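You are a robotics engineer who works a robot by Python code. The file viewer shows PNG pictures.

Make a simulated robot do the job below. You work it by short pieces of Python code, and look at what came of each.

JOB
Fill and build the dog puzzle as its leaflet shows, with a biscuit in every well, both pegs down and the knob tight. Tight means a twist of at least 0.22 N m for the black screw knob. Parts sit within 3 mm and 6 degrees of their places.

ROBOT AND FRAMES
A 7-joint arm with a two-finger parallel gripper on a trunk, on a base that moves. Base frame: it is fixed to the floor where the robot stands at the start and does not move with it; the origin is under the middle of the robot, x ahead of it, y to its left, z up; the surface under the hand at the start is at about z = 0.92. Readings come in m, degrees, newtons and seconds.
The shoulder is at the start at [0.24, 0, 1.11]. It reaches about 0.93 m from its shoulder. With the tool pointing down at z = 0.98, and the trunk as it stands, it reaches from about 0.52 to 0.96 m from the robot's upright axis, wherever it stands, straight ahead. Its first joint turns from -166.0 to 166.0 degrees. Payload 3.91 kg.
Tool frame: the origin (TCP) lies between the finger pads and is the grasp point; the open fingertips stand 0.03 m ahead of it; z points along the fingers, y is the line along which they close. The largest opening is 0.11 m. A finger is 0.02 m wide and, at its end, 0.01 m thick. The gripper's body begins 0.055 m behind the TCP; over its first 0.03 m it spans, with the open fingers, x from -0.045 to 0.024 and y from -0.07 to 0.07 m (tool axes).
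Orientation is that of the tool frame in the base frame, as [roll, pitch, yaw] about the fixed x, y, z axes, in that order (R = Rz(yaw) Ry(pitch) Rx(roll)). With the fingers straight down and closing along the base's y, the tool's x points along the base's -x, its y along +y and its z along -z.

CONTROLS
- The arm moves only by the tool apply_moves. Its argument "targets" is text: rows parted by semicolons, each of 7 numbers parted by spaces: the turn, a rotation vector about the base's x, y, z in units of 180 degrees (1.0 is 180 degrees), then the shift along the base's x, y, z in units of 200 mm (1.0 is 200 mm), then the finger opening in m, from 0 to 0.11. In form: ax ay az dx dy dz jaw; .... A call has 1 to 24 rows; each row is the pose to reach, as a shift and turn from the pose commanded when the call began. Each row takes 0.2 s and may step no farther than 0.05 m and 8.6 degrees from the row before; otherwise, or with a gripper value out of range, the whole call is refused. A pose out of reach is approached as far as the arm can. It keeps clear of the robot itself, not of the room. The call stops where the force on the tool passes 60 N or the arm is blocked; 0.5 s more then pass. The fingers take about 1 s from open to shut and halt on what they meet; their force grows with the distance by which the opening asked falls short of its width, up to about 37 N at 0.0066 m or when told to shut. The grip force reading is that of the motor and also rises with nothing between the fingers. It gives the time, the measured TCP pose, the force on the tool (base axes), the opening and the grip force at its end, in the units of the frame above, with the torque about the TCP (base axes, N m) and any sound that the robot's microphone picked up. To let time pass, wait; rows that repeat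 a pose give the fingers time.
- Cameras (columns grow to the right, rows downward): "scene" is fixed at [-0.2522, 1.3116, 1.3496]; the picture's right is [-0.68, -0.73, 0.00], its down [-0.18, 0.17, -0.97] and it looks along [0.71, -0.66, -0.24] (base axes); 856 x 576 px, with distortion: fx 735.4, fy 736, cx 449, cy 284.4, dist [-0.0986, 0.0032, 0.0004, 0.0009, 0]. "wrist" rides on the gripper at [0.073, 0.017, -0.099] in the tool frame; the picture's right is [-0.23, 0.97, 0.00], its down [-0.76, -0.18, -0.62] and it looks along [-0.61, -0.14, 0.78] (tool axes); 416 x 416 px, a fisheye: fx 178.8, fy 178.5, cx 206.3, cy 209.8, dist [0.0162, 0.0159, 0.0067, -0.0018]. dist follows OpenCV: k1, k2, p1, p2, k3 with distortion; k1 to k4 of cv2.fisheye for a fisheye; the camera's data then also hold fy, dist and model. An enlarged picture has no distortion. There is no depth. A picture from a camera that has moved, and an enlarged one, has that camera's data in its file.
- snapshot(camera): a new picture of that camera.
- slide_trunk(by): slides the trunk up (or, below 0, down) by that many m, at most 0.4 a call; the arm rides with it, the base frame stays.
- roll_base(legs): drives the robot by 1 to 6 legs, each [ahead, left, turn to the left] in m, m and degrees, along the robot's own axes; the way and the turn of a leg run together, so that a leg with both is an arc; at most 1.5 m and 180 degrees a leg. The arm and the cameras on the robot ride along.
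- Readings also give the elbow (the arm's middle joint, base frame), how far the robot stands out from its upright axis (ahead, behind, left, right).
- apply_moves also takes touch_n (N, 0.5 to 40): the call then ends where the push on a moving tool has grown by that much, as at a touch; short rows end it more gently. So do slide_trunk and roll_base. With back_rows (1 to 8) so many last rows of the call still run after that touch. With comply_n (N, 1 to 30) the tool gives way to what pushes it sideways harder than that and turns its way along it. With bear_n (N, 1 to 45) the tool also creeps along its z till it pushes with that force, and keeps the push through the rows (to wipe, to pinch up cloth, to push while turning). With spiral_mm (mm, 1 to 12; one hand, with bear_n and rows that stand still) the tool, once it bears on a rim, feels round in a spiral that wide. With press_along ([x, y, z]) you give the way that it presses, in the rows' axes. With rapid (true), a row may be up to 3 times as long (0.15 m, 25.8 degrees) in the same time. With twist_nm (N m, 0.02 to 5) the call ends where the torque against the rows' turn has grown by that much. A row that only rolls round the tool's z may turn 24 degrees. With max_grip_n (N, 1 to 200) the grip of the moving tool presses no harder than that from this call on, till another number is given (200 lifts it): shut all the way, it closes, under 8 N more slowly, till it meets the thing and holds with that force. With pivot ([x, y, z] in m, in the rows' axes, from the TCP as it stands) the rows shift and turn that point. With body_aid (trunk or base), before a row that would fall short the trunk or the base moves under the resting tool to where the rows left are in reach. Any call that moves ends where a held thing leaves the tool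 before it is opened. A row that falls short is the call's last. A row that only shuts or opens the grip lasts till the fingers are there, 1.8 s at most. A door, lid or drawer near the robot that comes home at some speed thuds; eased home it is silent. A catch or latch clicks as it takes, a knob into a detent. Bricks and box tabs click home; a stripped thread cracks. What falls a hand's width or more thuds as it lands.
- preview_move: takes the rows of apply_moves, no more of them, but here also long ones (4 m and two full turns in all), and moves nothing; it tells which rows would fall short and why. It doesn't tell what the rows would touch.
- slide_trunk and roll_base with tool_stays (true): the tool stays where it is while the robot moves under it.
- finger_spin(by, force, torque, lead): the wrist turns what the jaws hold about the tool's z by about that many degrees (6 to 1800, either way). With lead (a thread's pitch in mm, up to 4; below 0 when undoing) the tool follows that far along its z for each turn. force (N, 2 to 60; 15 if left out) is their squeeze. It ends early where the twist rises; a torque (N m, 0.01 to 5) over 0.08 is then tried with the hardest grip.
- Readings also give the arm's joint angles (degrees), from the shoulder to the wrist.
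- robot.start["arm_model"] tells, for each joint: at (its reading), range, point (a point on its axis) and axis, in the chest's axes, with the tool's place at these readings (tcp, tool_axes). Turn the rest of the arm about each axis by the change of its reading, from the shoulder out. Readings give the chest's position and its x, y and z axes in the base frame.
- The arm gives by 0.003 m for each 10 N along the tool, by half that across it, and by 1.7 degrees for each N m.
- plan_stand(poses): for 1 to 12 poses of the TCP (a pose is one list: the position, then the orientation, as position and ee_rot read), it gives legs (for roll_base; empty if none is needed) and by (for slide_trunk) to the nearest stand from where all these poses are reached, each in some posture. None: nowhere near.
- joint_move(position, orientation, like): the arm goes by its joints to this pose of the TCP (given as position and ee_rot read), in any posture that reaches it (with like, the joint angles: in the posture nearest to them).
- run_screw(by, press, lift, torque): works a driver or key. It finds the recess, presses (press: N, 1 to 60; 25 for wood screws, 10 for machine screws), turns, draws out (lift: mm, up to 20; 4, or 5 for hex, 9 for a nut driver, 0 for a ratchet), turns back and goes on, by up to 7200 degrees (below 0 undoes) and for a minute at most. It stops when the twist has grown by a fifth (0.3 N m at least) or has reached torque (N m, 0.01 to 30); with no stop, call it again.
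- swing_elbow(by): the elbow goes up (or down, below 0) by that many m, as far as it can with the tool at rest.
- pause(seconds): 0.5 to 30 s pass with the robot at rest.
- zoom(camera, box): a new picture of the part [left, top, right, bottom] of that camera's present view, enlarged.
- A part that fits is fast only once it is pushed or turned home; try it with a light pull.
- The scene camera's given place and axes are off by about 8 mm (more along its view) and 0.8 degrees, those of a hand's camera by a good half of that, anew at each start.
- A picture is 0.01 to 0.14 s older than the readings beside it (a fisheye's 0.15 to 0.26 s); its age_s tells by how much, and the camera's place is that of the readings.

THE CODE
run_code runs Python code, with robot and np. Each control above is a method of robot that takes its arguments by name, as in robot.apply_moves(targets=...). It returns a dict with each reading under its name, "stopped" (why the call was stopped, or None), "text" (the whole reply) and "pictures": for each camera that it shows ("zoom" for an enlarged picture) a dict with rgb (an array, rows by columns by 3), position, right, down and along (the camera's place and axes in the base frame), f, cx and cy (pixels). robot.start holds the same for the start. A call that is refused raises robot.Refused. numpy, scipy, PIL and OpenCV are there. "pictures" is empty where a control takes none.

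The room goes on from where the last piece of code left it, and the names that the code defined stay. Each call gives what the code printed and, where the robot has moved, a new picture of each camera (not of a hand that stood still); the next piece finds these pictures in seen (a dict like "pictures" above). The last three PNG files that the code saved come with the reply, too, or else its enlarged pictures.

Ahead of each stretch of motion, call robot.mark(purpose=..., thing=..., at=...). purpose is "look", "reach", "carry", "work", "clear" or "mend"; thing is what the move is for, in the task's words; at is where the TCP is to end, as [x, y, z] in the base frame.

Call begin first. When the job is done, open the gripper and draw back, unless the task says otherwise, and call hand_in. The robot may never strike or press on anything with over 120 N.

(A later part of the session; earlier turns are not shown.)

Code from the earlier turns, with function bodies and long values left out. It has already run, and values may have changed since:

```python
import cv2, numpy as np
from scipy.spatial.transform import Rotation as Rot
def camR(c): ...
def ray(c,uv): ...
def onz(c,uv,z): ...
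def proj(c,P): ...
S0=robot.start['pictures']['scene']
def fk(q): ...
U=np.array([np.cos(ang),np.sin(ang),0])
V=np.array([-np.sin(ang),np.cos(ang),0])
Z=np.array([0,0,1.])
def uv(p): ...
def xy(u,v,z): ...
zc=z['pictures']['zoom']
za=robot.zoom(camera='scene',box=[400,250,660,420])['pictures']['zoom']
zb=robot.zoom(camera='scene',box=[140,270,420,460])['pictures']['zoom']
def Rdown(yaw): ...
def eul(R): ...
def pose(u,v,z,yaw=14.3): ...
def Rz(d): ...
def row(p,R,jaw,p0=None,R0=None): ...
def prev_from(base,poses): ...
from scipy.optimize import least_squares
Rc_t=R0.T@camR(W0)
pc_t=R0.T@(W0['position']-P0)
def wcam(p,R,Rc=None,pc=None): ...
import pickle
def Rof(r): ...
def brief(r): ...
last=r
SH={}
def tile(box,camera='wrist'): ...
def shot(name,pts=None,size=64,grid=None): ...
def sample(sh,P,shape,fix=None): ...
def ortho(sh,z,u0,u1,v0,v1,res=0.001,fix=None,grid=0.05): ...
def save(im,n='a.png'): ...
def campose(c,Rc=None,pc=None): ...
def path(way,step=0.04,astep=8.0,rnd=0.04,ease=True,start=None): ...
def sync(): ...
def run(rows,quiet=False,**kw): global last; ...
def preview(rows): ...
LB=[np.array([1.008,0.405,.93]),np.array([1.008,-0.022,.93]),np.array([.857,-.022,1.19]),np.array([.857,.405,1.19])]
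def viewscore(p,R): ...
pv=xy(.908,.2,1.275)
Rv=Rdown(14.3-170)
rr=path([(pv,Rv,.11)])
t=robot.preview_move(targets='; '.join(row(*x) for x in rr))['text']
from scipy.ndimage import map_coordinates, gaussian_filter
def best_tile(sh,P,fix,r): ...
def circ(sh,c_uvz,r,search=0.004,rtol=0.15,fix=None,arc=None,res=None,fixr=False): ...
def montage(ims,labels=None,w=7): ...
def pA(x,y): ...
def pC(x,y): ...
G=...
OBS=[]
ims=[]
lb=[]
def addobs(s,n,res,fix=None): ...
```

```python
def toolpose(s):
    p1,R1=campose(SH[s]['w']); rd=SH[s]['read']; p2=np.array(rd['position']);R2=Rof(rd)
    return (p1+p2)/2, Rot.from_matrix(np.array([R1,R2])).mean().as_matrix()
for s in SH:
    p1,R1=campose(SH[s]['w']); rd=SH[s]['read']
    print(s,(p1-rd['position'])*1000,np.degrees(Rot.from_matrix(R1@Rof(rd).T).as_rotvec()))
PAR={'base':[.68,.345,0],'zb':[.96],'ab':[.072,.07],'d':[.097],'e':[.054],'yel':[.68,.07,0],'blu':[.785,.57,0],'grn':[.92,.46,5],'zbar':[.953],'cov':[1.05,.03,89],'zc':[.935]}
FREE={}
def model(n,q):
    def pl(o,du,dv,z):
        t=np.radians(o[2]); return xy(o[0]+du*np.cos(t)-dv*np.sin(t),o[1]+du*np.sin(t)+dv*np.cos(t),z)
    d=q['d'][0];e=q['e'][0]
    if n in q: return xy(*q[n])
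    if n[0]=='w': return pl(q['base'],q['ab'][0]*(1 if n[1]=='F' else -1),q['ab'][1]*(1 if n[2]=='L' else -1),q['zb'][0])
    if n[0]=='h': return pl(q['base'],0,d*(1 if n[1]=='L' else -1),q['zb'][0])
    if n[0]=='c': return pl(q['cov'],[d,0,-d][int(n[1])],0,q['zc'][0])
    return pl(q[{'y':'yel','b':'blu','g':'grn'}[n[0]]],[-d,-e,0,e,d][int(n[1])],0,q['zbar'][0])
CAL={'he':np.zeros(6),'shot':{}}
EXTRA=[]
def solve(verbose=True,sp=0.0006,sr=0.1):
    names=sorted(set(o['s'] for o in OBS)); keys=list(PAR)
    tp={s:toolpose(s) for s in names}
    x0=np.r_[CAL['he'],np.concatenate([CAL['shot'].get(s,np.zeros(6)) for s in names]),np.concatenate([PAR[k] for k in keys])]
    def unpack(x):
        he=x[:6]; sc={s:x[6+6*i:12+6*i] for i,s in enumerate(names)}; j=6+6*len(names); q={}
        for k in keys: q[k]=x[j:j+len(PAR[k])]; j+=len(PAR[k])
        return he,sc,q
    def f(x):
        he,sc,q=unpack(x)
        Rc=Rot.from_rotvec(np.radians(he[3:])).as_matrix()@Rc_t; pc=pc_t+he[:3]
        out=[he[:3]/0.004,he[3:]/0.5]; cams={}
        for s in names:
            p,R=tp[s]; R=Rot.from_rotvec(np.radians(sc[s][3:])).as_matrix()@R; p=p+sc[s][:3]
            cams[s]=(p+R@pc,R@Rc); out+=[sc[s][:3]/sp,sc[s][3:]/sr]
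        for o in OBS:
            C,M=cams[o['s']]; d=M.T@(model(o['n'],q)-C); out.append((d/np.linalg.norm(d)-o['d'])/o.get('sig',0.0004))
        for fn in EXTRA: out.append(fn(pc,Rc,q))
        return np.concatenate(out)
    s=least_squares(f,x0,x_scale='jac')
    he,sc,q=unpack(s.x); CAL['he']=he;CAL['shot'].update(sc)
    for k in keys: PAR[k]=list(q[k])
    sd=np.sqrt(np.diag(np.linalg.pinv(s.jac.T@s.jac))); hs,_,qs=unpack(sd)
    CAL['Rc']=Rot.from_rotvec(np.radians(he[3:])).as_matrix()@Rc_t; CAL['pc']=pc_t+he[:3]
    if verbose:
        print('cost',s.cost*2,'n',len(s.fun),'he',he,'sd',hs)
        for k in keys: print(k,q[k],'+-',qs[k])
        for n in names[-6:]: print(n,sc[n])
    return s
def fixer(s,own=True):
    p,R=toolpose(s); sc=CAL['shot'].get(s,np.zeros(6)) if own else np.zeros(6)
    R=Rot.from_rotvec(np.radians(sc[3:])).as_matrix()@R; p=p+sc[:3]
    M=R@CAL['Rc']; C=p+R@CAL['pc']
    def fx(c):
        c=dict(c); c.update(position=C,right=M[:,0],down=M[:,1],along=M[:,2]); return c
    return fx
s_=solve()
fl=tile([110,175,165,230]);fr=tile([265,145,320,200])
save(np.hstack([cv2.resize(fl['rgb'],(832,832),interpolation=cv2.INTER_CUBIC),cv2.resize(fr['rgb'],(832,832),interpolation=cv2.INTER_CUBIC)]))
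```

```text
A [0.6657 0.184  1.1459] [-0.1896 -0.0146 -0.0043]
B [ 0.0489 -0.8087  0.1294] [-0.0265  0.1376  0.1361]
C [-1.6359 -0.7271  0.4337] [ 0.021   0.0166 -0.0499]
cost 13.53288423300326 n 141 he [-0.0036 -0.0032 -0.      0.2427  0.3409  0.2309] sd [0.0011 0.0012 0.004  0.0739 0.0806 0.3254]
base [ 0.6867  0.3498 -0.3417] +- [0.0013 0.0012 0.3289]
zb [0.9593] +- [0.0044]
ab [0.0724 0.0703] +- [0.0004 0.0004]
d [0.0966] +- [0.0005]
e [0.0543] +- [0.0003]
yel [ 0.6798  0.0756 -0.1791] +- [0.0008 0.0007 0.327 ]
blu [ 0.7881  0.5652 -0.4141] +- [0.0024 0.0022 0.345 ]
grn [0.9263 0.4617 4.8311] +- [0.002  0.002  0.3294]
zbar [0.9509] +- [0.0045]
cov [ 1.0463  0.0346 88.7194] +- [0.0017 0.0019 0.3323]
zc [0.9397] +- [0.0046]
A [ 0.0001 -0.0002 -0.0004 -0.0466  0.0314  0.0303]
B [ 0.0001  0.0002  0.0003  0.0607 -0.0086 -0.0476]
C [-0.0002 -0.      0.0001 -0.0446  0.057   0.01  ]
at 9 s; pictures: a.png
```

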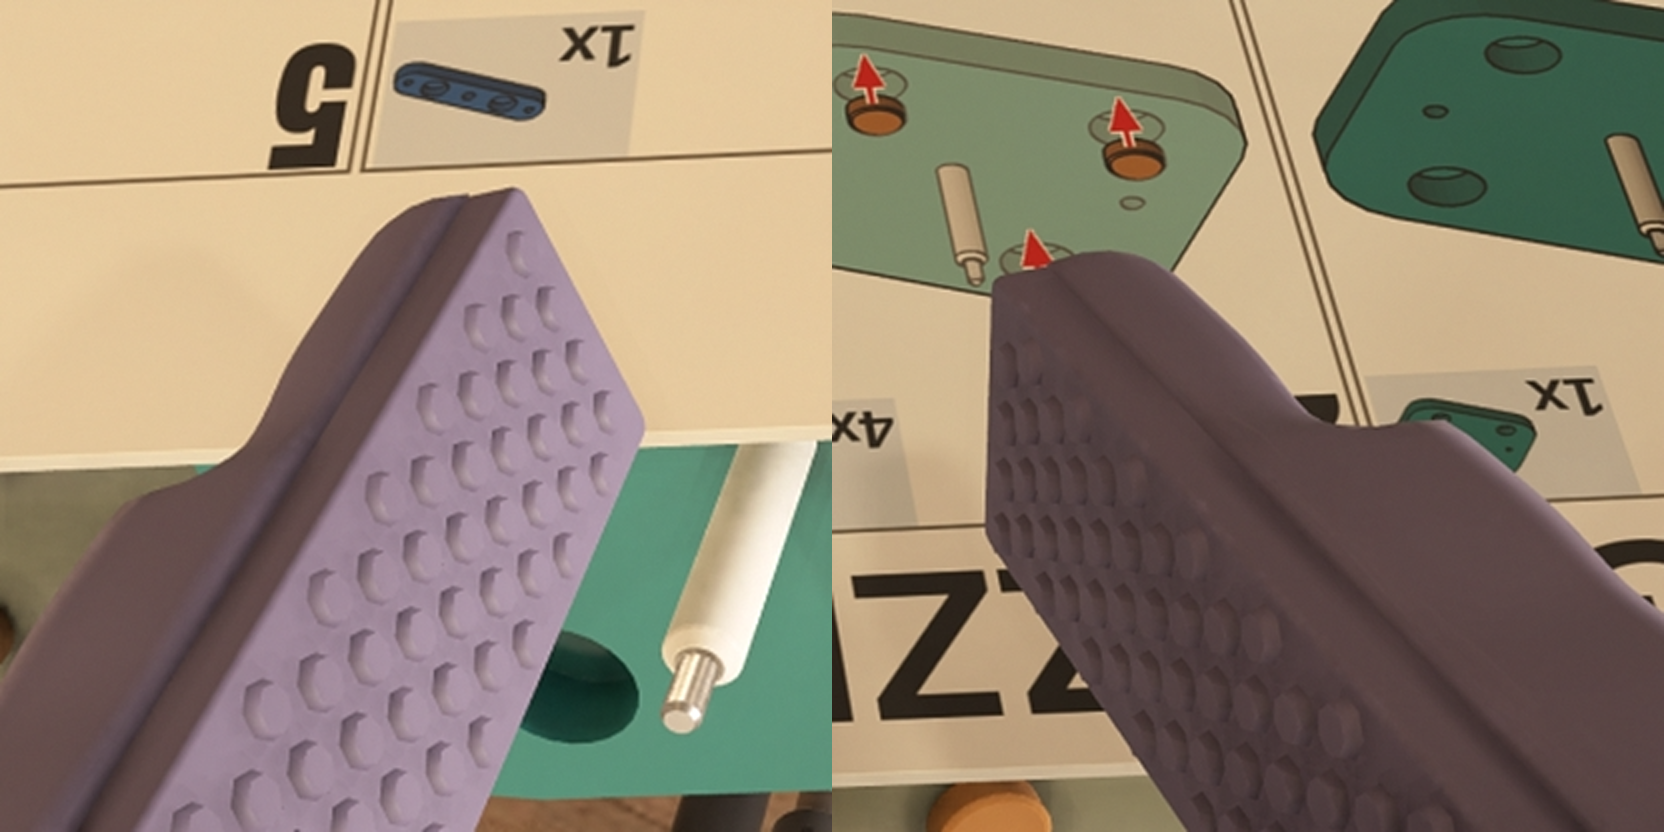

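```python
def camdir(c,px): return camR(c).T@ray(c,px)[0]
FING=[(camdir(fl,((516+.5)/2-.5,(185+.5)/2-.5)),+1,-1),(camdir(fl,((647+.5)/2-.5,(426+.5)/2-.5)),-1,-1),(camdir(fr,((160+.5)/2-.5,(281+.5)/2-.5)),+1,1),(camdir(fr,((153+.5)/2-.5,(533+.5)/2-.5)),-1,1)]
for lab,Rc,pc in [('given',Rc_t,pc_t),('cal',CAL['Rc'],CAL['pc'])]:
    print(lab)
    for d,sx,sy in FING:
        dd=Rc@d; t=(0.03-pc[2])/dd[2]; t2=(sy*0.055-pc[1])/dd[1]
        print(sx,sy,'on z=.03',pc+dd*t,'on y',pc+dd*t2)
```

```text
given
1 -1 on z=.03 [ 0.0136 -0.0535  0.03  ] on y [ 0.0122 -0.055   0.0328]
-1 -1 on z=.03 [-0.0062 -0.0533  0.03  ] on y [-0.0082 -0.055   0.0331]
1 1 on z=.03 [0.0129 0.0597 0.03  ] on y [0.0195 0.055  0.0161]
-1 1 on z=.03 [-0.0064  0.0597  0.03  ] on y [0.0023 0.055  0.016 ]
cal
1 -1 on z=.03 [ 0.011  -0.0574  0.03  ] on y [ 0.0131 -0.055   0.0256]
-1 -1 on z=.03 [-0.0087 -0.0573  0.03  ] on y [-0.0061 -0.055   0.0258]
1 1 on z=.03 [0.0102 0.0555 0.03  ] on y [0.0109 0.055  0.0285]
-1 1 on z=.03 [-0.009   0.0554  0.03  ] on y [-0.0082  0.055   0.0287]
at 9 s; pictures: none, as the robot has not moved
```

```python
PAR['fing']=[0.0098,0.0558]
def fing_res(pc,Rc,q):
    w,h=q['fing']; out=[[(w-0.01)/0.0005,(h-0.0556)/0.0006]]
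    for d,sx,sy in FING:
        v=Rc.T@(np.array([sx*w,sy*h,0.03])-pc); out.append((v/np.linalg.norm(v)-d)/0.002)
    return np.concatenate(out)
EXTRA[:]=[fing_res]
s_=solve()
save(ortho(SH['A'],0.938,0.55,1.05,0.40,0.72,0.0005,fix=fixer('A'),grid=0.025),'a.png')
save(ortho(SH['B'],0.938,0.55,0.95,-0.22,0.2,0.0005,fix=fixer('B'),grid=0.025),'b.png')
save(np.hstack([ortho(SH['C'],0.938,0.8,1.1,0.40,0.72,0.0005,fix=fixer('C'),grid=0.025),ortho(SH['C'],0.938,0.8,1.1,-0.22,0.2,0.0005,fix=fixer('C'),grid=0.025)]),'c.png')
```

```text
cost 22.807212750641494 n 155 he [-0.0049 -0.0024  0.0009  0.2695  0.375   0.171 ] sd [0.0006 0.0004 0.0011 0.0707 0.0788 0.137 ]
base [ 0.6873  0.3489 -0.2932] +- [0.0006 0.0008 0.1484]
zb [0.9602] +- [0.001]
ab [0.072 0.07 ] +- [0.0003 0.0003]
d [0.0961] +- [0.0003]
e [0.0541] +- [0.0002]
yel [ 0.6808  0.076  -0.1268] +- [0.0006 0.0006 0.1526]
blu [ 0.7881  0.5634 -0.3569] +- [0.001  0.0015 0.1837]
grn [0.9257 0.4605 4.8326] +- [0.001  0.0012 0.1655]
zbar [0.9517] +- [0.0011]
cov [ 1.0452  0.035  88.7145] +- [0.0011 0.001  0.1565]
zc [0.9405] +- [0.0013]
fing [0.0097 0.056 ] +- [0.0002 0.0005]
A [ 0.0002 -0.001  -0.0001 -0.0214 -0.0031  0.0179]
B [-0.0001  0.0006  0.0001  0.085  -0.0035 -0.0583]
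C [-0.0002  0.0004 -0.     -0.0141  0.0471 -0.0452]
at 9 s; pictures: a.png, b.png, c.png
```

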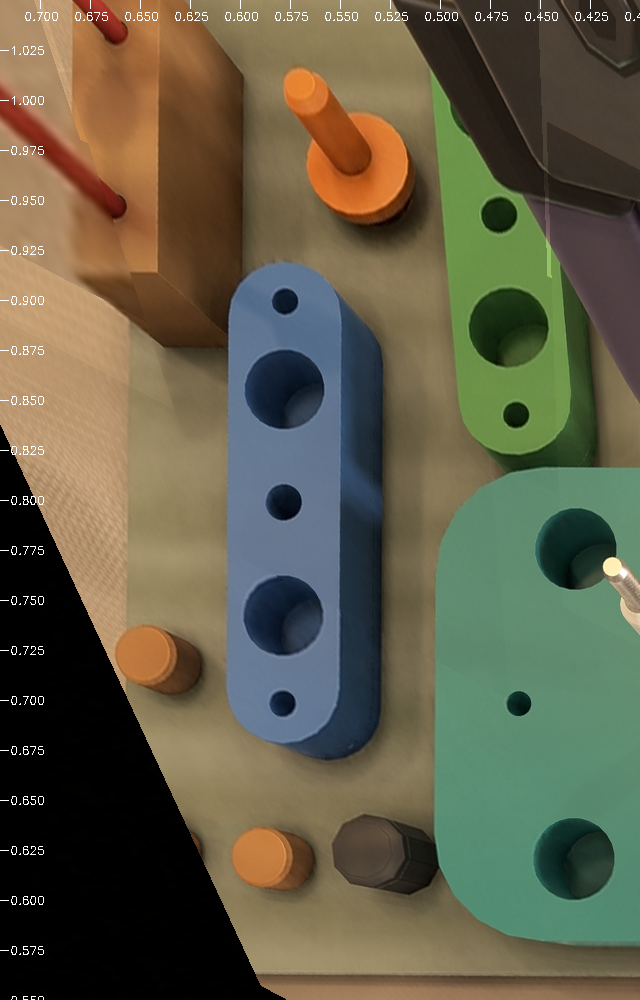

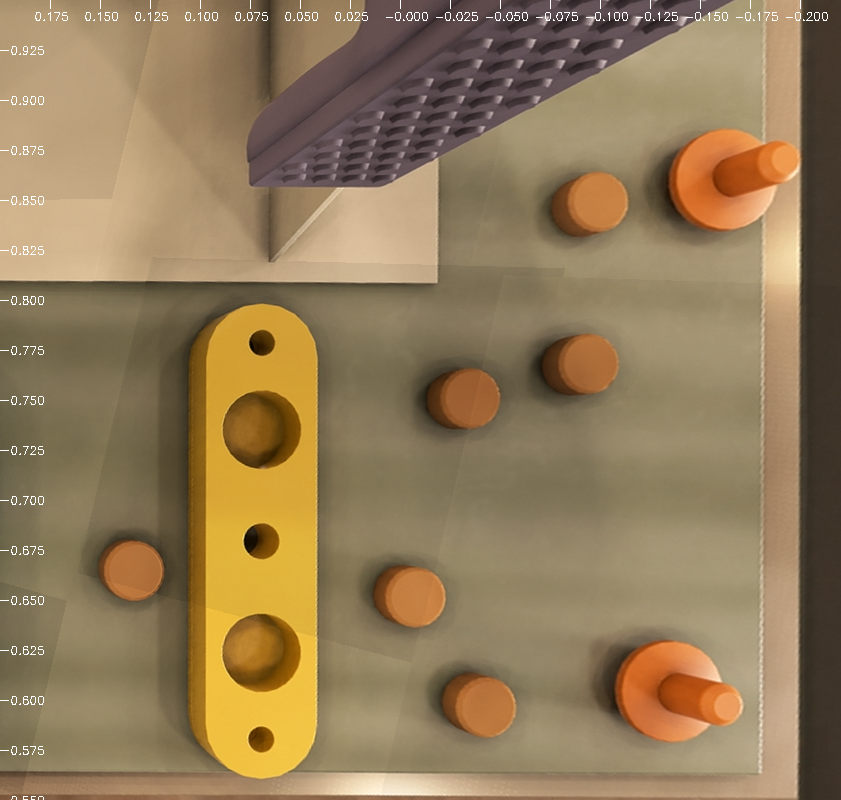

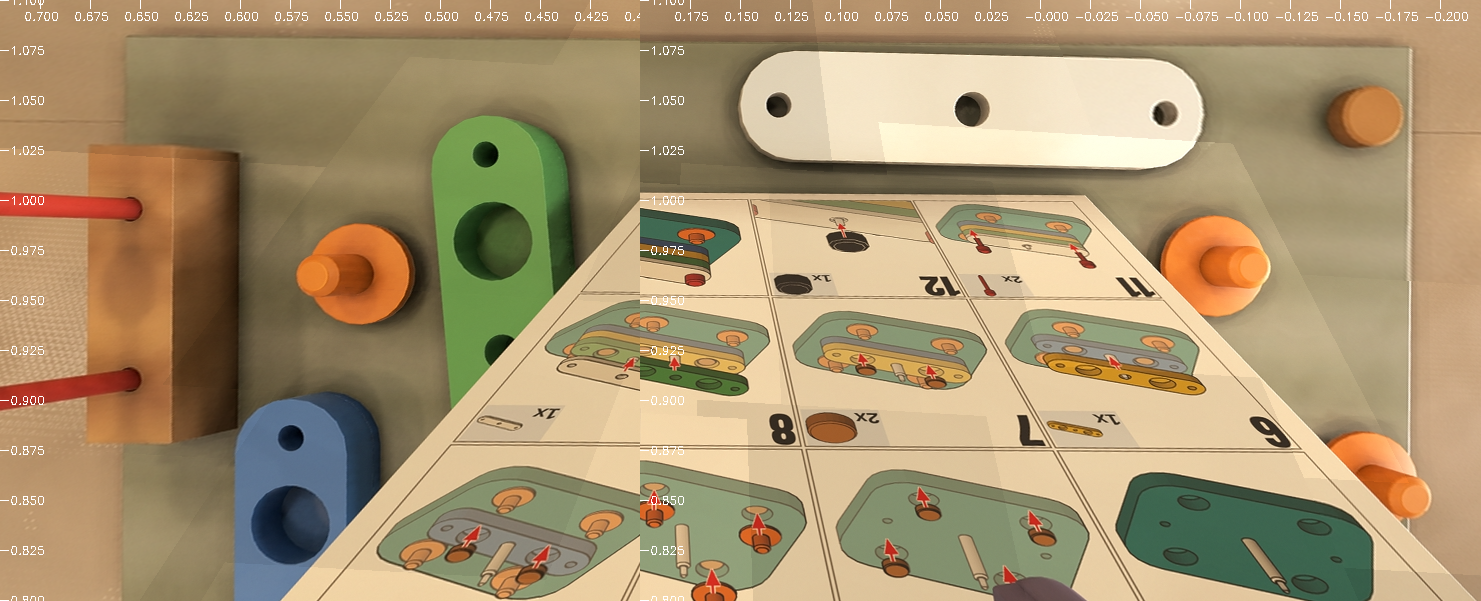

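```python
SC={'he':np.zeros(6)}
def sfix(c,he=None):
    he=SC['he'] if he is None else he
    M=Rot.from_rotvec(np.radians(he[3:])).as_matrix()@camR(S0); c=dict(c)
    c.update(position=S0['position']+he[:3],right=M[:,0],down=M[:,1],along=M[:,2]); return c
def pts_now(): 
    q={k:np.array(v) for k,v in PAR.items()}; return lambda n:model(n,q)
mp=pts_now()
# coarse start from hand-read centres
man=[('wNL',za,(233,399)),('wNR',za,(371,320)),('wFR',za,(136,278)),('hR',za,(275,286)),('hL',za,(75,389)),('y2',za,(428,226)),('y4',za,(288,204)),('y0',za,(577,249)),('b2',zb,(567,335)),('b4',zb,(429,301)),('b0',zb,(717,373)),('g2',zb,(505,236)),('g4',zb,(376,213)),('g0',zb,(643,260)),('wFL',zb,(780,250))]
def sres(he,obs): return np.concatenate([((proj(sfix(c,he),mp(n))[0]-np.array(p))/c['f']/sg) for n,c,p,sg in obs]+[he[:3]/0.01,he[3:]/0.8])
s=least_squares(sres,np.zeros(6),args=([m+(0.0004,) for m in man],)); SC['he']=s.x; print(s.x,s.cost)
def stile(P,w=142):
    q=proj(sfix(S0),P)[0]; h=w*576/856
    x=np.clip(q[0]-w/2,0,856-w);y=np.clip(q[1]-h/2,0,576-h)
    return tile([x,y,x+w,y+h],'scene')
obs=[];ims=[]
for n in ['wNL','wNR','wFR','wFL','y1','y3','b1','b3','g1','g3']:
    t=stile(mp(n)); res=circ({'w':S0,'tiles':[t]},uv(mp(n)),0.019,search=0.002,rtol=0.03,fix=sfix)
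    print(n,res['c']-uv(mp(n)),res['r'],res['inl']); ims.append(res['dbg'])
    obs.append((n,t,proj(sfix(t),xy(*res['c']))[0],0.0001))
s=least_squares(sres,SC['he'],args=(obs+[m+(0.0005,) for m in man],)); SC['he']=s.x; print(s.x,s.cost)
save(montage(ims,w=5))
def side(P,w=0.06,z0=0.915,z1=1.0,res=0.0002,t=None,ww=142):
    """upright picture plane through P, facing the scene camera; ticks every 5 mm"""
    c=sfix(S0); d=P-c['position']; d[2]=0; d/=np.linalg.norm(d); ex=np.cross(d,Z)
    t=t or stile(np.array([P[0],P[1],(z0+z1)/2]),ww)
    zs=np.arange(z1,z0,-res); xs=np.arange(-w/2,w/2,res); zz,xx=np.meshgrid(zs,xs,indexing='ij')
    Q=np.array([P[0],P[1],0])+xx.reshape(-1,1)*ex+zz.reshape(-1,1)*Z
    im=sample({'w':S0,'tiles':[t]},Q,zz.shape,sfix).copy()
    for g in np.arange(np.ceil(z0/.005)*.005,z1,.005):
        y=int(round((z1-g)/res)); big=round(g*1000)%10==0; cv2.line(im,(0,y),(12 if big else 6,y),(255,255,255),1)
        if big: cv2.putText(im,'%.2f'%g,(14,y+4),0,0.38,(255,255,255),1)
    for g in np.arange(-np.floor(w/2/.005)*.005,w/2,.005):
        x=int(round((g+w/2)/res)); cv2.line(im,(x,0),(x,16 if abs(g)<1e-6 else 7),(255,255,255),1)
    return im
post=xy(PAR['base'][0],PAR['base'][1],0.96)
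save(np.hstack([side(post,z0=.95,z1=1.075,ww=180),side(xy(.9085,.628,1),z0=.95,z1=1.075,ww=180),side(xy(.9633,.535,1),w=0.07,z0=.90,z1=1.025),side(xy(.62,.52,1),z0=.90,z1=1.025),side(xy(.621,.586,1),z0=.90,z1=1.025)]),'b.png')
```

```text
[-0.0035  0.0063 -0.0019 -0.2475 -0.7461 -0.7646] 3.4302006277998274
wNL [0.     0.0003 0.    ] 0.018807982915634004 1.0
wNR [-0.      0.0002  0.    ] 0.018761365697416474 0.9777777777777777
wFR [-0.0005  0.0009  0.    ] 0.018699753941937437 0.8111111111111111
wFL [-0.0003  0.0006  0.    ] 0.01877028831498384 1.0
y1 [ 0.0002 -0.0003  0.    ] 0.01878985070598989 0.9777777777777777
y3 [ 0.0002 -0.0003  0.    ] 0.018829559800548862 0.9333333333333333
b1 [ 0.0001 -0.0003  0.    ] 0.018839108893406755 1.0
b3 [-0.0001 -0.0002  0.    ] 0.01882882481259554 0.9888888888888889
g1 [-0.0003  0.0002  0.    ] 0.01882106442027217 0.9888888888888889
g3 [-0.0007  0.0006  0.    ] 0.018781620640282333 0.9888888888888889
[-0.0043  0.0067 -0.0018 -0.2362 -0.7707 -0.7595] 10.426376501075385
at 9 s; pictures: a.png, b.png
```

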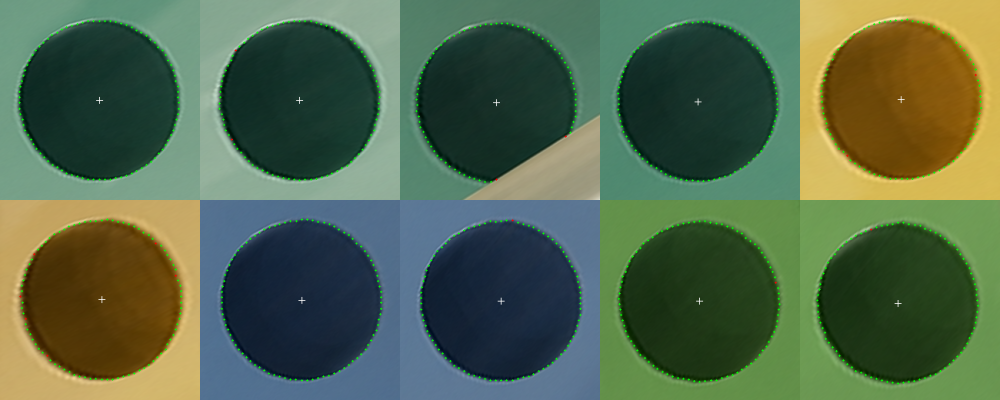

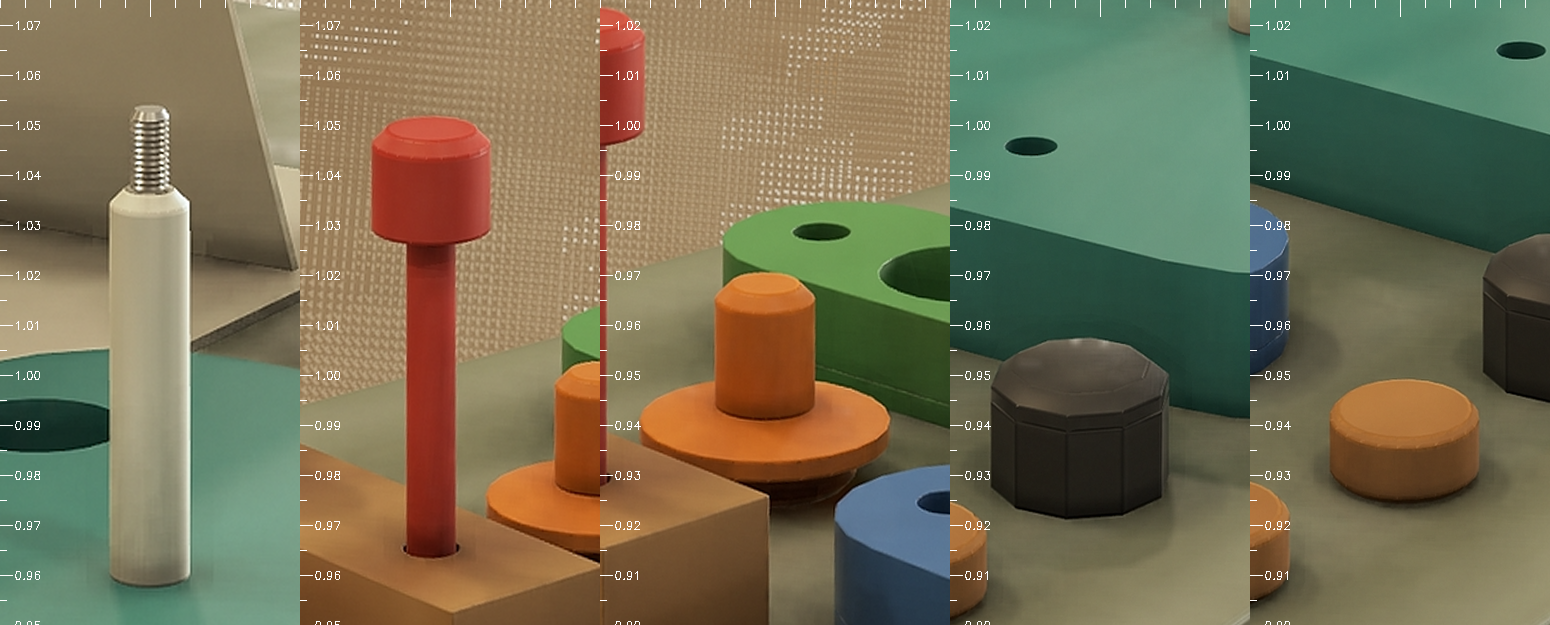

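```python
def tri(rays):
    A=np.zeros((3,3));b=np.zeros(3)
    for o,d in rays:
        d=d/np.linalg.norm(d);M=np.eye(3)-np.outer(d,d);A+=M;b+=M@o
    p=np.linalg.solve(A,b)
    return p,[np.linalg.norm(np.cross(p-o,d/np.linalg.norm(d))) for o,d in rays]
def reray(s,p):  # point read in an uncorrected top view -> corrected ray
    c=SH[s]['w']; c2=fixer(s)(c); return c2['position'],camR(c2)@camR(c).T@(xy(*p)-c['position'])
zs_=sfix(zc)
tl_,e=tri([reray('C',pC(112,774)),(zs_['position'],ray(zs_,(313,117))[0])]);print('top left',uv(tl_),e)
print('top right',uv(onz(zs_,(716,50),tl_[2])[0]))
for p in [(528,305),(1124,307)]:
    o,d=reray('C',pC(*p)); print('foot',uv(o+d*(0.932-o[2])/d[2]))
for p in [(463,541),(692,460)]: print('brace foot',uv(onz(zs_,p,.932)[0]))
def toplane(s,uvz,z):
    C=fixer(s)(SH[s]['w'])['position']; P=xy(*uvz); return uv(C+(P-C)*(z-C[2])/(P[2]-C[2]))
def farside(s,c,half=85):
    C=uv(fixer(s)(SH[s]['w'])['position']); a=np.degrees(np.arctan2(c[1]-C[1],c[0]-C[0])); return (a-half,a+half)
def oA(x,y): return (1.05-y*.0005,.72-x*.0005,.938)
def oB(x,y): return (.95-y*.0005,.2-x*.0005,.938)
def oC(x,y): return (1.1-y*.0005,.72-x*.0005,.938) if x<640 else (1.1-y*.0005,.2-(x-640)*.0005,.938)
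BG=[('k1','B',oB(134,571)),('k2','B',oB(416,597)),('k3','B',oB(486,707)),('k4','B',oB(470,398)),('k5','B',oB(589,363)),('k6','B',oB(598,201)),('k7','C',oC(1372,116)),('k8','A',oA(145,654)),('k9','A',oA(262,858)),
    ('k9','C',uv(xy(.6185,.59,.938))),('k10','C',uv(xy(.623,.647,.938))),('k1','A',uv(xy(.666,.133,.938))),('k3','A',uv(xy(.598,-.042,.938))),('k3','C',uv(xy(.597,-.045,.938))),('k4','A',uv(xy(.754,-.036,.938)))]
ims=[];lb=[];KM={}
for n,s,g in BG:
    g=toplane(s,g,.9425); res=circ(SH[s],g,0.015,search=0.005,rtol=0.0,fix=fixer(s),arc=farside(s,g,100),fixr=True)
    print(n,s,res['c'],res['inl']); ims.append(res['dbg']);lb.append(n+s); KM.setdefault(n,[]).append(res['c'])
for n,s,g in [('l1','B',oB(672,692)),('l2','B',oB(725,178)),('l3','C',oC(1218,265)),('l4','C',oC(357,273)),('l4','A',oA(357,163)),('l1','A',(.607,-.139,.938))]:
    g=toplane(s,g,.943); res=circ(SH[s],g,0.025,search=0.005,rtol=0.0,fix=fixer(s),arc=farside(s,g,100),fixr=True)
    print(n,s,res['c'],res['inl']); ims.append(res['dbg']);lb.append(n+s); KM.setdefault(n,[]).append(res['c'])
save(montage(ims,lb))
```

```text
top left [0.8542 0.3981 1.1949] [np.float64(0.0002217097117622144), np.float64(0.0002217097117621878)]
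top right [ 0.8436 -0.0075  1.1949]
foot [1.0054 0.3985 0.932 ]
foot [ 1.0024 -0.0253  0.932 ]
brace foot [0.8508 0.2785 0.932 ]
brace foot [0.8239 0.0573 0.932 ]
k1 B [0.6654 0.1348 0.9425] 0.746268656716418
k2 B [ 0.6523 -0.0045  0.9425] 1.0
k3 B [ 0.5977 -0.0393  0.9425] 0.9402985074626866
k4 B [ 0.7507 -0.0315  0.9425] 0.8059701492537313
k5 B [ 0.7677 -0.089   0.9425] 0.7313432835820896
k6 B [ 0.8477 -0.0947  0.9425] 0.9253731343283582
k7 C [ 1.0416 -0.1626  0.9425] 0.835820895522388
k8 A [0.7204 0.6416 0.9425] 0.7761194029850746
k9 A [0.6205 0.5839 0.9425] 0.746268656716418
k9 C [0.6219 0.5844 0.9425] 0.9104477611940298
k10 C [0.6259 0.6418 0.9425] 0.7761194029850746
k1 A [0.6646 0.1348 0.9425] 0.9850746268656716
k3 A [ 0.5975 -0.0397  0.9425] 0.9104477611940298
k3 C [ 0.5983 -0.0401  0.9425] 0.8805970149253731
k4 A [ 0.7504 -0.0317  0.9425] 0.9850746268656716
l1 B [ 0.6049 -0.1298  0.943 ] 0.417910447761194
l2 B [ 0.859  -0.1578  0.943 ] 0.7164179104477612
l3 C [ 0.9673 -0.0841  0.943 ] 0.7910447761194029
l4 C [0.9634 0.5368 0.943 ] 0.7761194029850746
l4 A [0.9619 0.5366 0.943 ] 0.7014925373134329
l1 A [ 0.6055 -0.1318  0.943 ] 0.582089552238806
at 9 s; pictures: a.png
```

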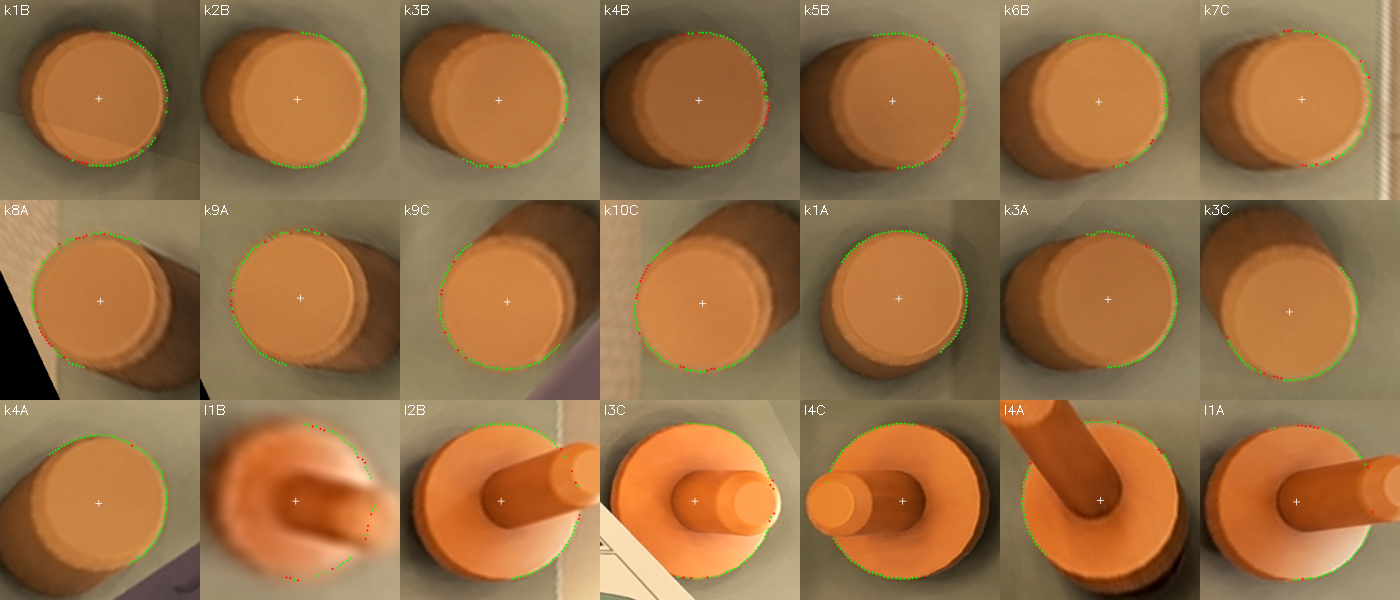

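```python
p,R=toolpose('C')
im=side(p,w=0.36,z0=1.2,z1=1.58,res=0.0005,ww=330)
z=robot.zoom(camera='scene',box=[340,0,700,340])
save(im,'a.png'); save(z['pictures']['zoom']['rgb'],'b.png')
print(uv(sfix(S0)['position']),uv(p))
q=last['joint angles'];T_,pts=fk(q); ch=np.array(last['chest position']); print(uv(pts+ch),uv(T_[:3,3]+ch))
```

```text
[0.077  1.3408 1.3478] [0.9081 0.1989 1.2748]
[[0.3323 0.3499 1.2104]
 [0.3323 0.3499 1.1104]
 [0.4025 0.2928 1.1695]
 [0.5875 0.1879 1.3091]
 [0.689  0.1692 1.3714]
 [0.9066 0.2003 1.4791]
 [0.907  0.2006 1.4091]] [0.9079 0.2011 1.2741]
at 9 s; pictures: a.png, b.png
```

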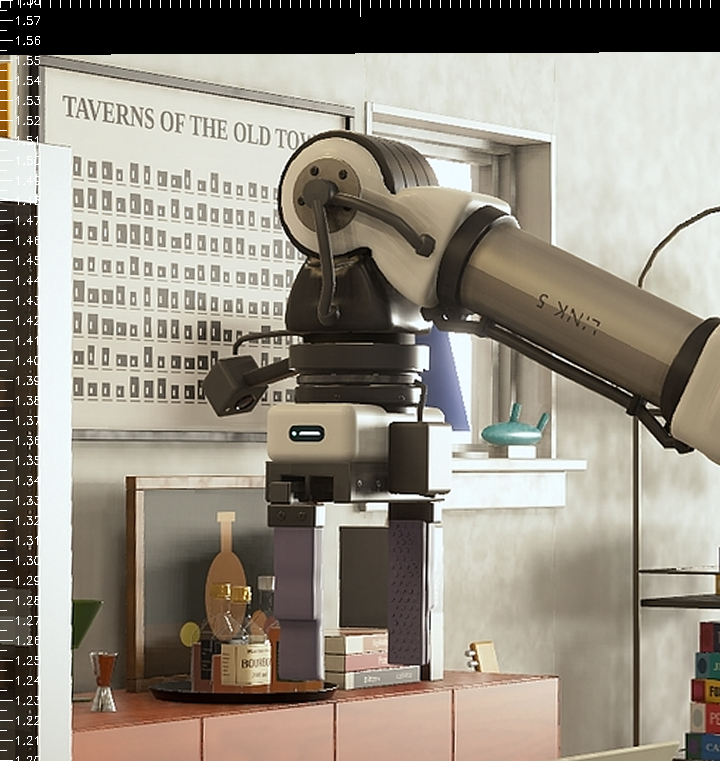

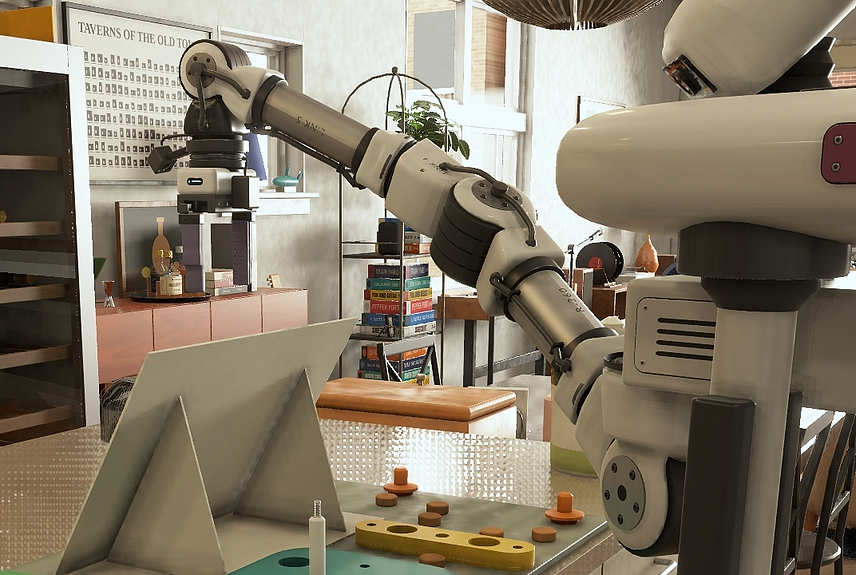

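```python
from scipy.spatial import cKDTree
ob=[]
for a in np.linspace(0,1,45):
    for v_ in np.linspace(-0.027,0.401,60): ob.append((1.005+(0.851-1.005)*a,v_,0.932+(1.195-0.932)*a))
for v_ in (0.058,0.313):
    for a in np.linspace(0,1,25):
        for b in np.linspace(0,1,15):
            f_=np.array([0.82+(1.0-0.82)*b,v_,0.932]); ob.append(f_+(np.array([0.895,v_,1.12])-f_)*a)
STAND=np.array([xy(*o) for o in ob]); 
jar=onz(sfix(S0),(630,272),.925)[0]; print('jar',uv(jar),'towel',uv(onz(sfix(S0),(45,485),.925)[0]))
def cyl(u,v,r,z0,z1): return [xy(u+r*np.cos(t),v+r*np.sin(t),z) for t in np.linspace(0,2*np.pi,12,endpoint=False) for z in np.linspace(z0,z1,max(2,int((z1-z0)/.008)))]
OTHER={'post':np.array(cyl(.6873,.349,.005,.96,1.053)),'pegs':np.array(cyl(.9085,.624,.012,.965,1.05)+cyl(.99,.624,.012,.965,1.05)),'jar':np.array(cyl(*uv(jar)[:2],.1,.93,1.17))}
LU,LF=0.362,0.362
def elbow(S,W,elev):
    d=W-S; D=np.linalg.norm(d)
    if D>LU+LF-0.002: return None
    n=d/D; rad=np.sqrt(LU**2-D*D/4); rt=np.cross(n,Z); rt/=np.linalg.norm(rt); up=np.cross(rt,n)
    s=(LU*np.sin(np.radians(elev))-d[2]/2)/(rad*up[2]); s=np.clip(s,-1,1)
    return S+d/2+rad*(s*up+np.sqrt(1-s*s)*rt)
def boxd(Q,lo,hi): return np.linalg.norm(np.maximum(np.maximum(np.array(lo)-Q,Q-np.array(hi)),0),axis=1)
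def clear(p,R,jaw,E=None,pts=None):
    pts=STAND if pts is None else pts
    Q=(pts-p)@R; o={}
    o['body']=boxd(Q,(-.045,-.07,-.105),(.024,.07,-.055)).min()
    o['fing']=min(boxd(Q,(-.011,jaw/2,-.055),(.011,jaw/2+.02,.03)).min(),boxd(Q,(-.011,-jaw/2-.02,-.055),(.011,-jaw/2,.03)).min())
    o['cam']=np.linalg.norm(Q-np.array([.078,.016,-.112]),axis=1).min()-.025
    o['flange']=boxd(Q,(0,0,-.205),(0,0,-.105)).min()-.04
    W=p-R[:,2]*.205; o['wrist']=np.linalg.norm(pts-W,axis=1).min()-.052
    if E is not None:
        o['fore']=min(np.linalg.norm(pts-(E+(W-E)*t),axis=1).min()-np.interp(t,[0,.35,.45,.8,1],[.065,.05,.042,.042,.045]) for t in np.linspace(0,1,20))
    return o
def Rd(psi): return Rdown(14.3+psi)
def report(S,name,u,v,z,psi,jaw=0.045,elevs=(10,25)):
    p=xy(u,v,z);R=Rd(psi);W=p-R[:,2]*.205; s='%-7s psi %4d D %.3f'%(name,psi,np.linalg.norm(W-S))
    o=clear(p,R,jaw); k=min(o,key=o.get); s+=' hand %s %.3f'%(k,o[k])
    for el in elevs:
        E=elbow(S,W,el)
        if E is None: s+=' OUT';break
        f=uv(W-E); phi=np.degrees(np.arctan2(f[1],f[0]))
        s+=' | el%d fore %.3f j7 %4d'%(el,clear(p,R,jaw,E)['fore'],phi-psi-176)
    print(s)
for S in [xy(.385,.05,1.11),xy(.39,-.02,1.11),xy(.39,-.02,1.16)]:
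    print('S',uv(S))
    for t in [('k7',1.0416,-.1626,.967,-90),('k6',.8477,-.0947,.967,-90),('k6',.8477,-.0947,.967,-60),('k5',.7677,-.089,.967,-90),('k4',.7505,-.0316,.967,-90),('l1',.605,-.131,.98,-90),('l2',.859,-.158,.98,-90),('l3',.9673,-.0841,.98,-90),('l3',.9673,-.0841,.98,-180),('cover',1.0452,.035,.962,-90),('cover',1.0452,.035,.962,-270),('wFL',.759,.419,.992,-90),('wFR',.759,.279,.992,-90),('wNR',.615,.279,.992,-90)]:
        report(S,*t)
for S in [xy(.35,.6,1.11),xy(.37,.7,1.11),xy(.37,.7,1.16)]:
    print('S',uv(S))
    for t in [('l4',.963,.537,.98,-90),('blue',.788,.563,.97,0),('green',.9257,.4605,.97,5),('green',.9257,.4605,.97,-175),('yel',.68,.076,.97,0),('peg',.99,.624,1.06,-90),('k10',.625,.642,.967,-90),('knob',.62,.52,.965,-90),('k1',.665,.135,.967,-90),('k2',.652,-.005,.967,-90)]:
        report(S,*t)
```

```text
jar [ 0.6835 -0.541   0.925 ] towel [0.8918 0.9505 0.925 ]
S [0.385 0.05  1.11 ]
k7      psi  -90 D 0.693 hand cam 0.108 | el10 fore 0.087 j7  -87 | el25 fore 0.026 j7 -103
k6      psi  -90 D 0.489 hand wrist 0.017 | el10 fore 0.024 j7  -56 | el25 fore 0.024 j7  -60
k6      psi  -60 D 0.489 hand wrist 0.017 | el10 fore 0.024 j7  -86 | el25 fore 0.024 j7  -90
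k5      psi  -90 D 0.412 hand wrist 0.054 | el10 fore 0.061 j7  -51 | el25 fore 0.061 j7  -55
k4      psi  -90 D 0.380 hand wrist 0.051 | el10 fore 0.058 j7  -40 | el25 fore 0.058 j7  -44
l1      psi  -90 D 0.295 hand wrist 0.215 | el10 fore 0.222 j7  -59 | el25 fore 0.222 j7  -64
l2      psi  -90 D 0.523 hand cam 0.037 | el10 fore 0.086 j7  -66 | el25 fore 0.086 j7  -70
l3      psi  -90 D 0.602 hand flange 0.033 | el10 fore 0.048 j7  -65 | el25 fore 0.043 j7  -71
l3      psi -180 D 0.602 hand body 0.000 | el10 fore 0.048 j7   24 | el25 fore 0.043 j7   18
cover   psi  -90 D 0.663 hand fing 0.000 | el10 fore -0.033 j7  -64 | el25 fore -0.016 j7  -74
cover   psi -270 D 0.663 hand fing 0.000 | el10 fore -0.033 j7  115 | el25 fore -0.016 j7  105
wFL     psi  -90 D 0.533 hand wrist 0.042 | el10 fore 0.047 j7    1 | el25 fore 0.049 j7   -3
wFR     psi  -90 D 0.447 hand body 0.036 | el10 fore 0.047 j7   -2 | el25 fore 0.047 j7   -7
wNR     psi  -90 D 0.336 hand fing 0.167 | el10 fore 0.071 j7   21 | el25 fore 0.114 j7   16
S [ 0.39 -0.02  1.11]
k7      psi  -90 D 0.670 hand cam 0.108 | el10 fore 0.120 j7  -76 | el25 fore 0.087 j7  -88
k6      psi  -90 D 0.468 hand wrist 0.017 | el10 fore 0.024 j7  -45 | el25 fore 0.024 j7  -50
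k6      psi  -60 D 0.468 hand wrist 0.017 | el10 fore 0.024 j7  -75 | el25 fore 0.024 j7  -80
k5      psi  -90 D 0.389 hand wrist 0.054 | el10 fore 0.061 j7  -39 | el25 fore 0.061 j7  -43
k4      psi  -90 D 0.366 hand wrist 0.051 | el10 fore 0.058 j7  -28 | el25 fore 0.058 j7  -32
l1      psi  -90 D 0.253 hand wrist 0.215 | el10 fore 0.222 j7  -44 | el25 fore 0.222 j7  -49
l2      psi  -90 D 0.495 hand cam 0.037 | el10 fore 0.086 j7  -55 | el25 fore 0.086 j7  -60
l3      psi  -90 D 0.586 hand flange 0.033 | el10 fore 0.057 j7  -56 | el25 fore 0.056 j7  -62
l3      psi -180 D 0.586 hand body 0.000 | el10 fore 0.057 j7   33 | el25 fore 0.056 j7   27
cover   psi  -90 D 0.660 hand fing 0.000 | el10 fore -0.012 j7  -57 | el25 fore -0.017 j7  -67
cover   psi -270 D 0.660 hand fing 0.000 | el10 fore -0.012 j7  122 | el25 fore -0.017 j7  112
wFL     psi  -90 D 0.580 hand wrist 0.042 | el10 fore 0.049 j7    0 | el25 fore 0.049 j7   -4
wFR     psi  -90 D 0.483 hand body 0.036 | el10 fore 0.047 j7    1 | el25 fore 0.047 j7   -3
wNR     psi  -90 D 0.384 hand fing 0.167 | el10 fore 0.048 j7   25 | el25 fore 0.091 j7   20
S [ 0.39 -0.02  1.16]
k7      psi  -90 D 0.667 hand cam 0.108 | el10 fore 0.120 j7  -77 | el25 fore 0.062 j7  -98
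k6      psi  -90 D 0.464 hand wrist 0.017 | el10 fore 0.024 j7  -45 | el25 fore 0.024 j7  -50
k6      psi  -60 D 0.464 hand wrist 0.017 | el10 fore 0.024 j7  -75 | el25 fore 0.024 j7  -80
k5      psi  -90 D 0.384 hand wrist 0.054 | el10 fore 0.061 j7  -39 | el25 fore 0.061 j7  -42
k4      psi  -90 D 0.361 hand wrist 0.051 | el10 fore 0.058 j7  -28 | el25 fore 0.058 j7  -31
l1      psi  -90 D 0.243 hand wrist 0.215 | el10 fore 0.222 j7  -43 | el25 fore 0.222 j7  -46
l2      psi  -90 D 0.490 hand cam 0.037 | el10 fore 0.086 j7  -55 | el25 fore 0.086 j7  -60
l3      psi  -90 D 0.581 hand flange 0.033 | el10 fore 0.059 j7  -56 | el25 fore 0.057 j7  -63
l3      psi -180 D 0.581 hand body 0.000 | el10 fore 0.059 j7   33 | el25 fore 0.057 j7   26
cover   psi  -90 D 0.658 hand fing 0.000 | el10 fore -0.008 j7  -58 | el25 fore 0.012 j7  -76
cover   psi -270 D 0.658 hand fing 0.000 | el10 fore -0.008 j7  121 | el25 fore 0.012 j7  103
wFL     psi  -90 D 0.575 hand wrist 0.042 | el10 fore 0.049 j7    0 | el25 fore 0.049 j7   -5
wFR     psi  -90 D 0.476 hand body 0.036 | el10 fore 0.047 j7    1 | el25 fore 0.047 j7   -3
wNR     psi  -90 D 0.376 hand fing 0.167 | el10 fore 0.049 j7   25 | el25 fore 0.115 j7   21
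S [0.35 0.6  1.11]
l4      psi  -90 D 0.621 hand body 0.091 | el10 fore 0.036 j7  -61 | el25 fore 0.054 j7  -67
blue    psi    0 D 0.444 hand body 0.119 | el10 fore 0.116 j7 -129 | el25 fore 0.120 j7 -133
green   psi    5 D 0.596 hand body 0.000 | el10 fore -0.008 j7 -160 | el25 fore -0.003 j7 -166
green   psi -175 D 0.596 hand body 0.000 | el10 fore -0.008 j7   19 | el25 fore -0.003 j7   13
yel     psi    0 D 0.623 hand wrist 0.120 | el10 fore 0.127 j7 -203 | el25 fore 0.127 j7 -210
peg     psi  -90 D 0.659 hand body 0.179 | el10 fore 0.083 j7  -58 | el25 fore 0.118 j7  -63
k10     psi  -90 D 0.285 hand body 0.278 | el10 fore 0.239 j7  -11 | el25 fore 0.252 j7  -15
knob    psi  -90 D 0.288 hand wrist 0.209 | el10 fore 0.216 j7  -36 | el25 fore 0.216 j7  -41
k1      psi  -90 D 0.565 hand body 0.117 | el10 fore 0.142 j7 -103 | el25 fore 0.142 j7 -109
k2      psi  -90 D 0.679 hand body 0.130 | el10 fore 0.155 j7 -129 | el25 fore 0.155 j7 -144
S [0.37 0.7  1.11]
l4      psi  -90 D 0.620 hand body 0.091 | el10 fore 0.061 j7  -70 | el25 fore 0.076 j7  -76
blue    psi    0 D 0.445 hand body 0.119 | el10 fore 0.128 j7 -142 | el25 fore 0.129 j7 -146
green   psi    5 D 0.609 hand body 0.000 | el10 fore 0.007 j7 -171 | el25 fore 0.014 j7 -178
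green   psi -175 D 0.609 hand body 0.000 | el10 fore 0.007 j7    8 | el25 fore 0.014 j7    1
yel     psi    0 D 0.700 hand wrist 0.120 | el10 fore 0.127 j7 -225 | el25 fore 0.127 j7 -239
peg     psi  -90 D 0.644 hand body 0.179 | el10 fore 0.109 j7  -64 | el25 fore 0.140 j7  -69
k10     psi  -90 D 0.269 hand body 0.278 | el10 fore 0.282 j7  -31 | el25 fore 0.285 j7  -35
knob    psi  -90 D 0.314 hand wrist 0.209 | el10 fore 0.216 j7  -58 | el25 fore 0.216 j7  -62
k1      psi  -90 D 0.640 hand body 0.117 | el10 fore 0.142 j7 -121 | el25 fore 0.142 j7 -129
k2      psi  -90 D 0.762 hand body 0.130 OUT
S [0.37 0.7  1.16]
l4      psi  -90 D 0.616 hand body 0.091 | el10 fore 0.060 j7  -70 | el25 fore 0.085 j7  -79
blue    psi    0 D 0.440 hand body 0.119 | el10 fore 0.127 j7 -142 | el25 fore 0.128 j7 -146
green   psi    5 D 0.605 hand body 0.000 | el10 fore 0.006 j7 -172 | el25 fore 0.018 j7 -180
green   psi -175 D 0.605 hand body 0.000 | el10 fore 0.006 j7    7 | el25 fore 0.018 j7    0
yel     psi    0 D 0.697 hand wrist 0.120 | el10 fore 0.127 j7 -226 | el25 fore 0.127 j7 -239
peg     psi  -90 D 0.633 hand body 0.179 | el10 fore 0.112 j7  -63 | el25 fore 0.155 j7  -69
k10     psi  -90 D 0.262 hand body 0.278 | el10 fore 0.281 j7  -30 | el25 fore 0.283 j7  -33
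knob    psi  -90 D 0.308 hand wrist 0.209 | el10 fore 0.216 j7  -57 | el25 fore 0.216 j7  -60
k1      psi  -90 D 0.637 hand body 0.117 | el10 fore 0.142 j7 -121 | el25 fore 0.142 j7 -133
k2      psi  -90 D 0.759 hand body 0.130 OUT
at 9 s; pictures: none, as the robot has not moved
```

```python
def orthoxy(sh,z,x0,x1,y0,y1,res,fix):
    xs=np.arange(x1,x0,-res);ys=np.arange(y1,y0,-res); xx,yy=np.meshgrid(xs,ys,indexing='ij')
    im=sample(sh,np.c_[xx.ravel(),yy.ravel(),np.full(xx.size,z)],xx.shape,fix).copy()
    for g in np.arange(np.ceil(x0/.1)*.1,x1,.1):
        y=int((x1-g)/res); cv2.line(im,(0,y),(8,y),(255,255,255),1); cv2.putText(im,'%.1f'%g,(10,y+4),0,0.4,(255,255,255),1)
    for g in np.arange(np.ceil(y0/.1)*.1,y1,.1):
        x=int((y1-g)/res); cv2.line(im,(x,0),(x,8),(255,255,255),1); cv2.putText(im,'%.1f'%g,(x-10,20),0,0.4,(255,255,255),1)
    return im
a=orthoxy(SH['B'],0.03,-0.6,0.7,-0.2,1.05,0.002,fixer('B')); b=orthoxy(SH['A'],0.03,-0.6,0.7,-0.2,1.05,0.002,fixer('A'))
save(np.hstack([a,b]))
print(last['stands out'],last['robot x, y, heading'])
```

```text
[0.932, 0.34, 0.34, 0.34] [0.0009, 0.4214, -0.3]
at 9 s; pictures: a.png
```

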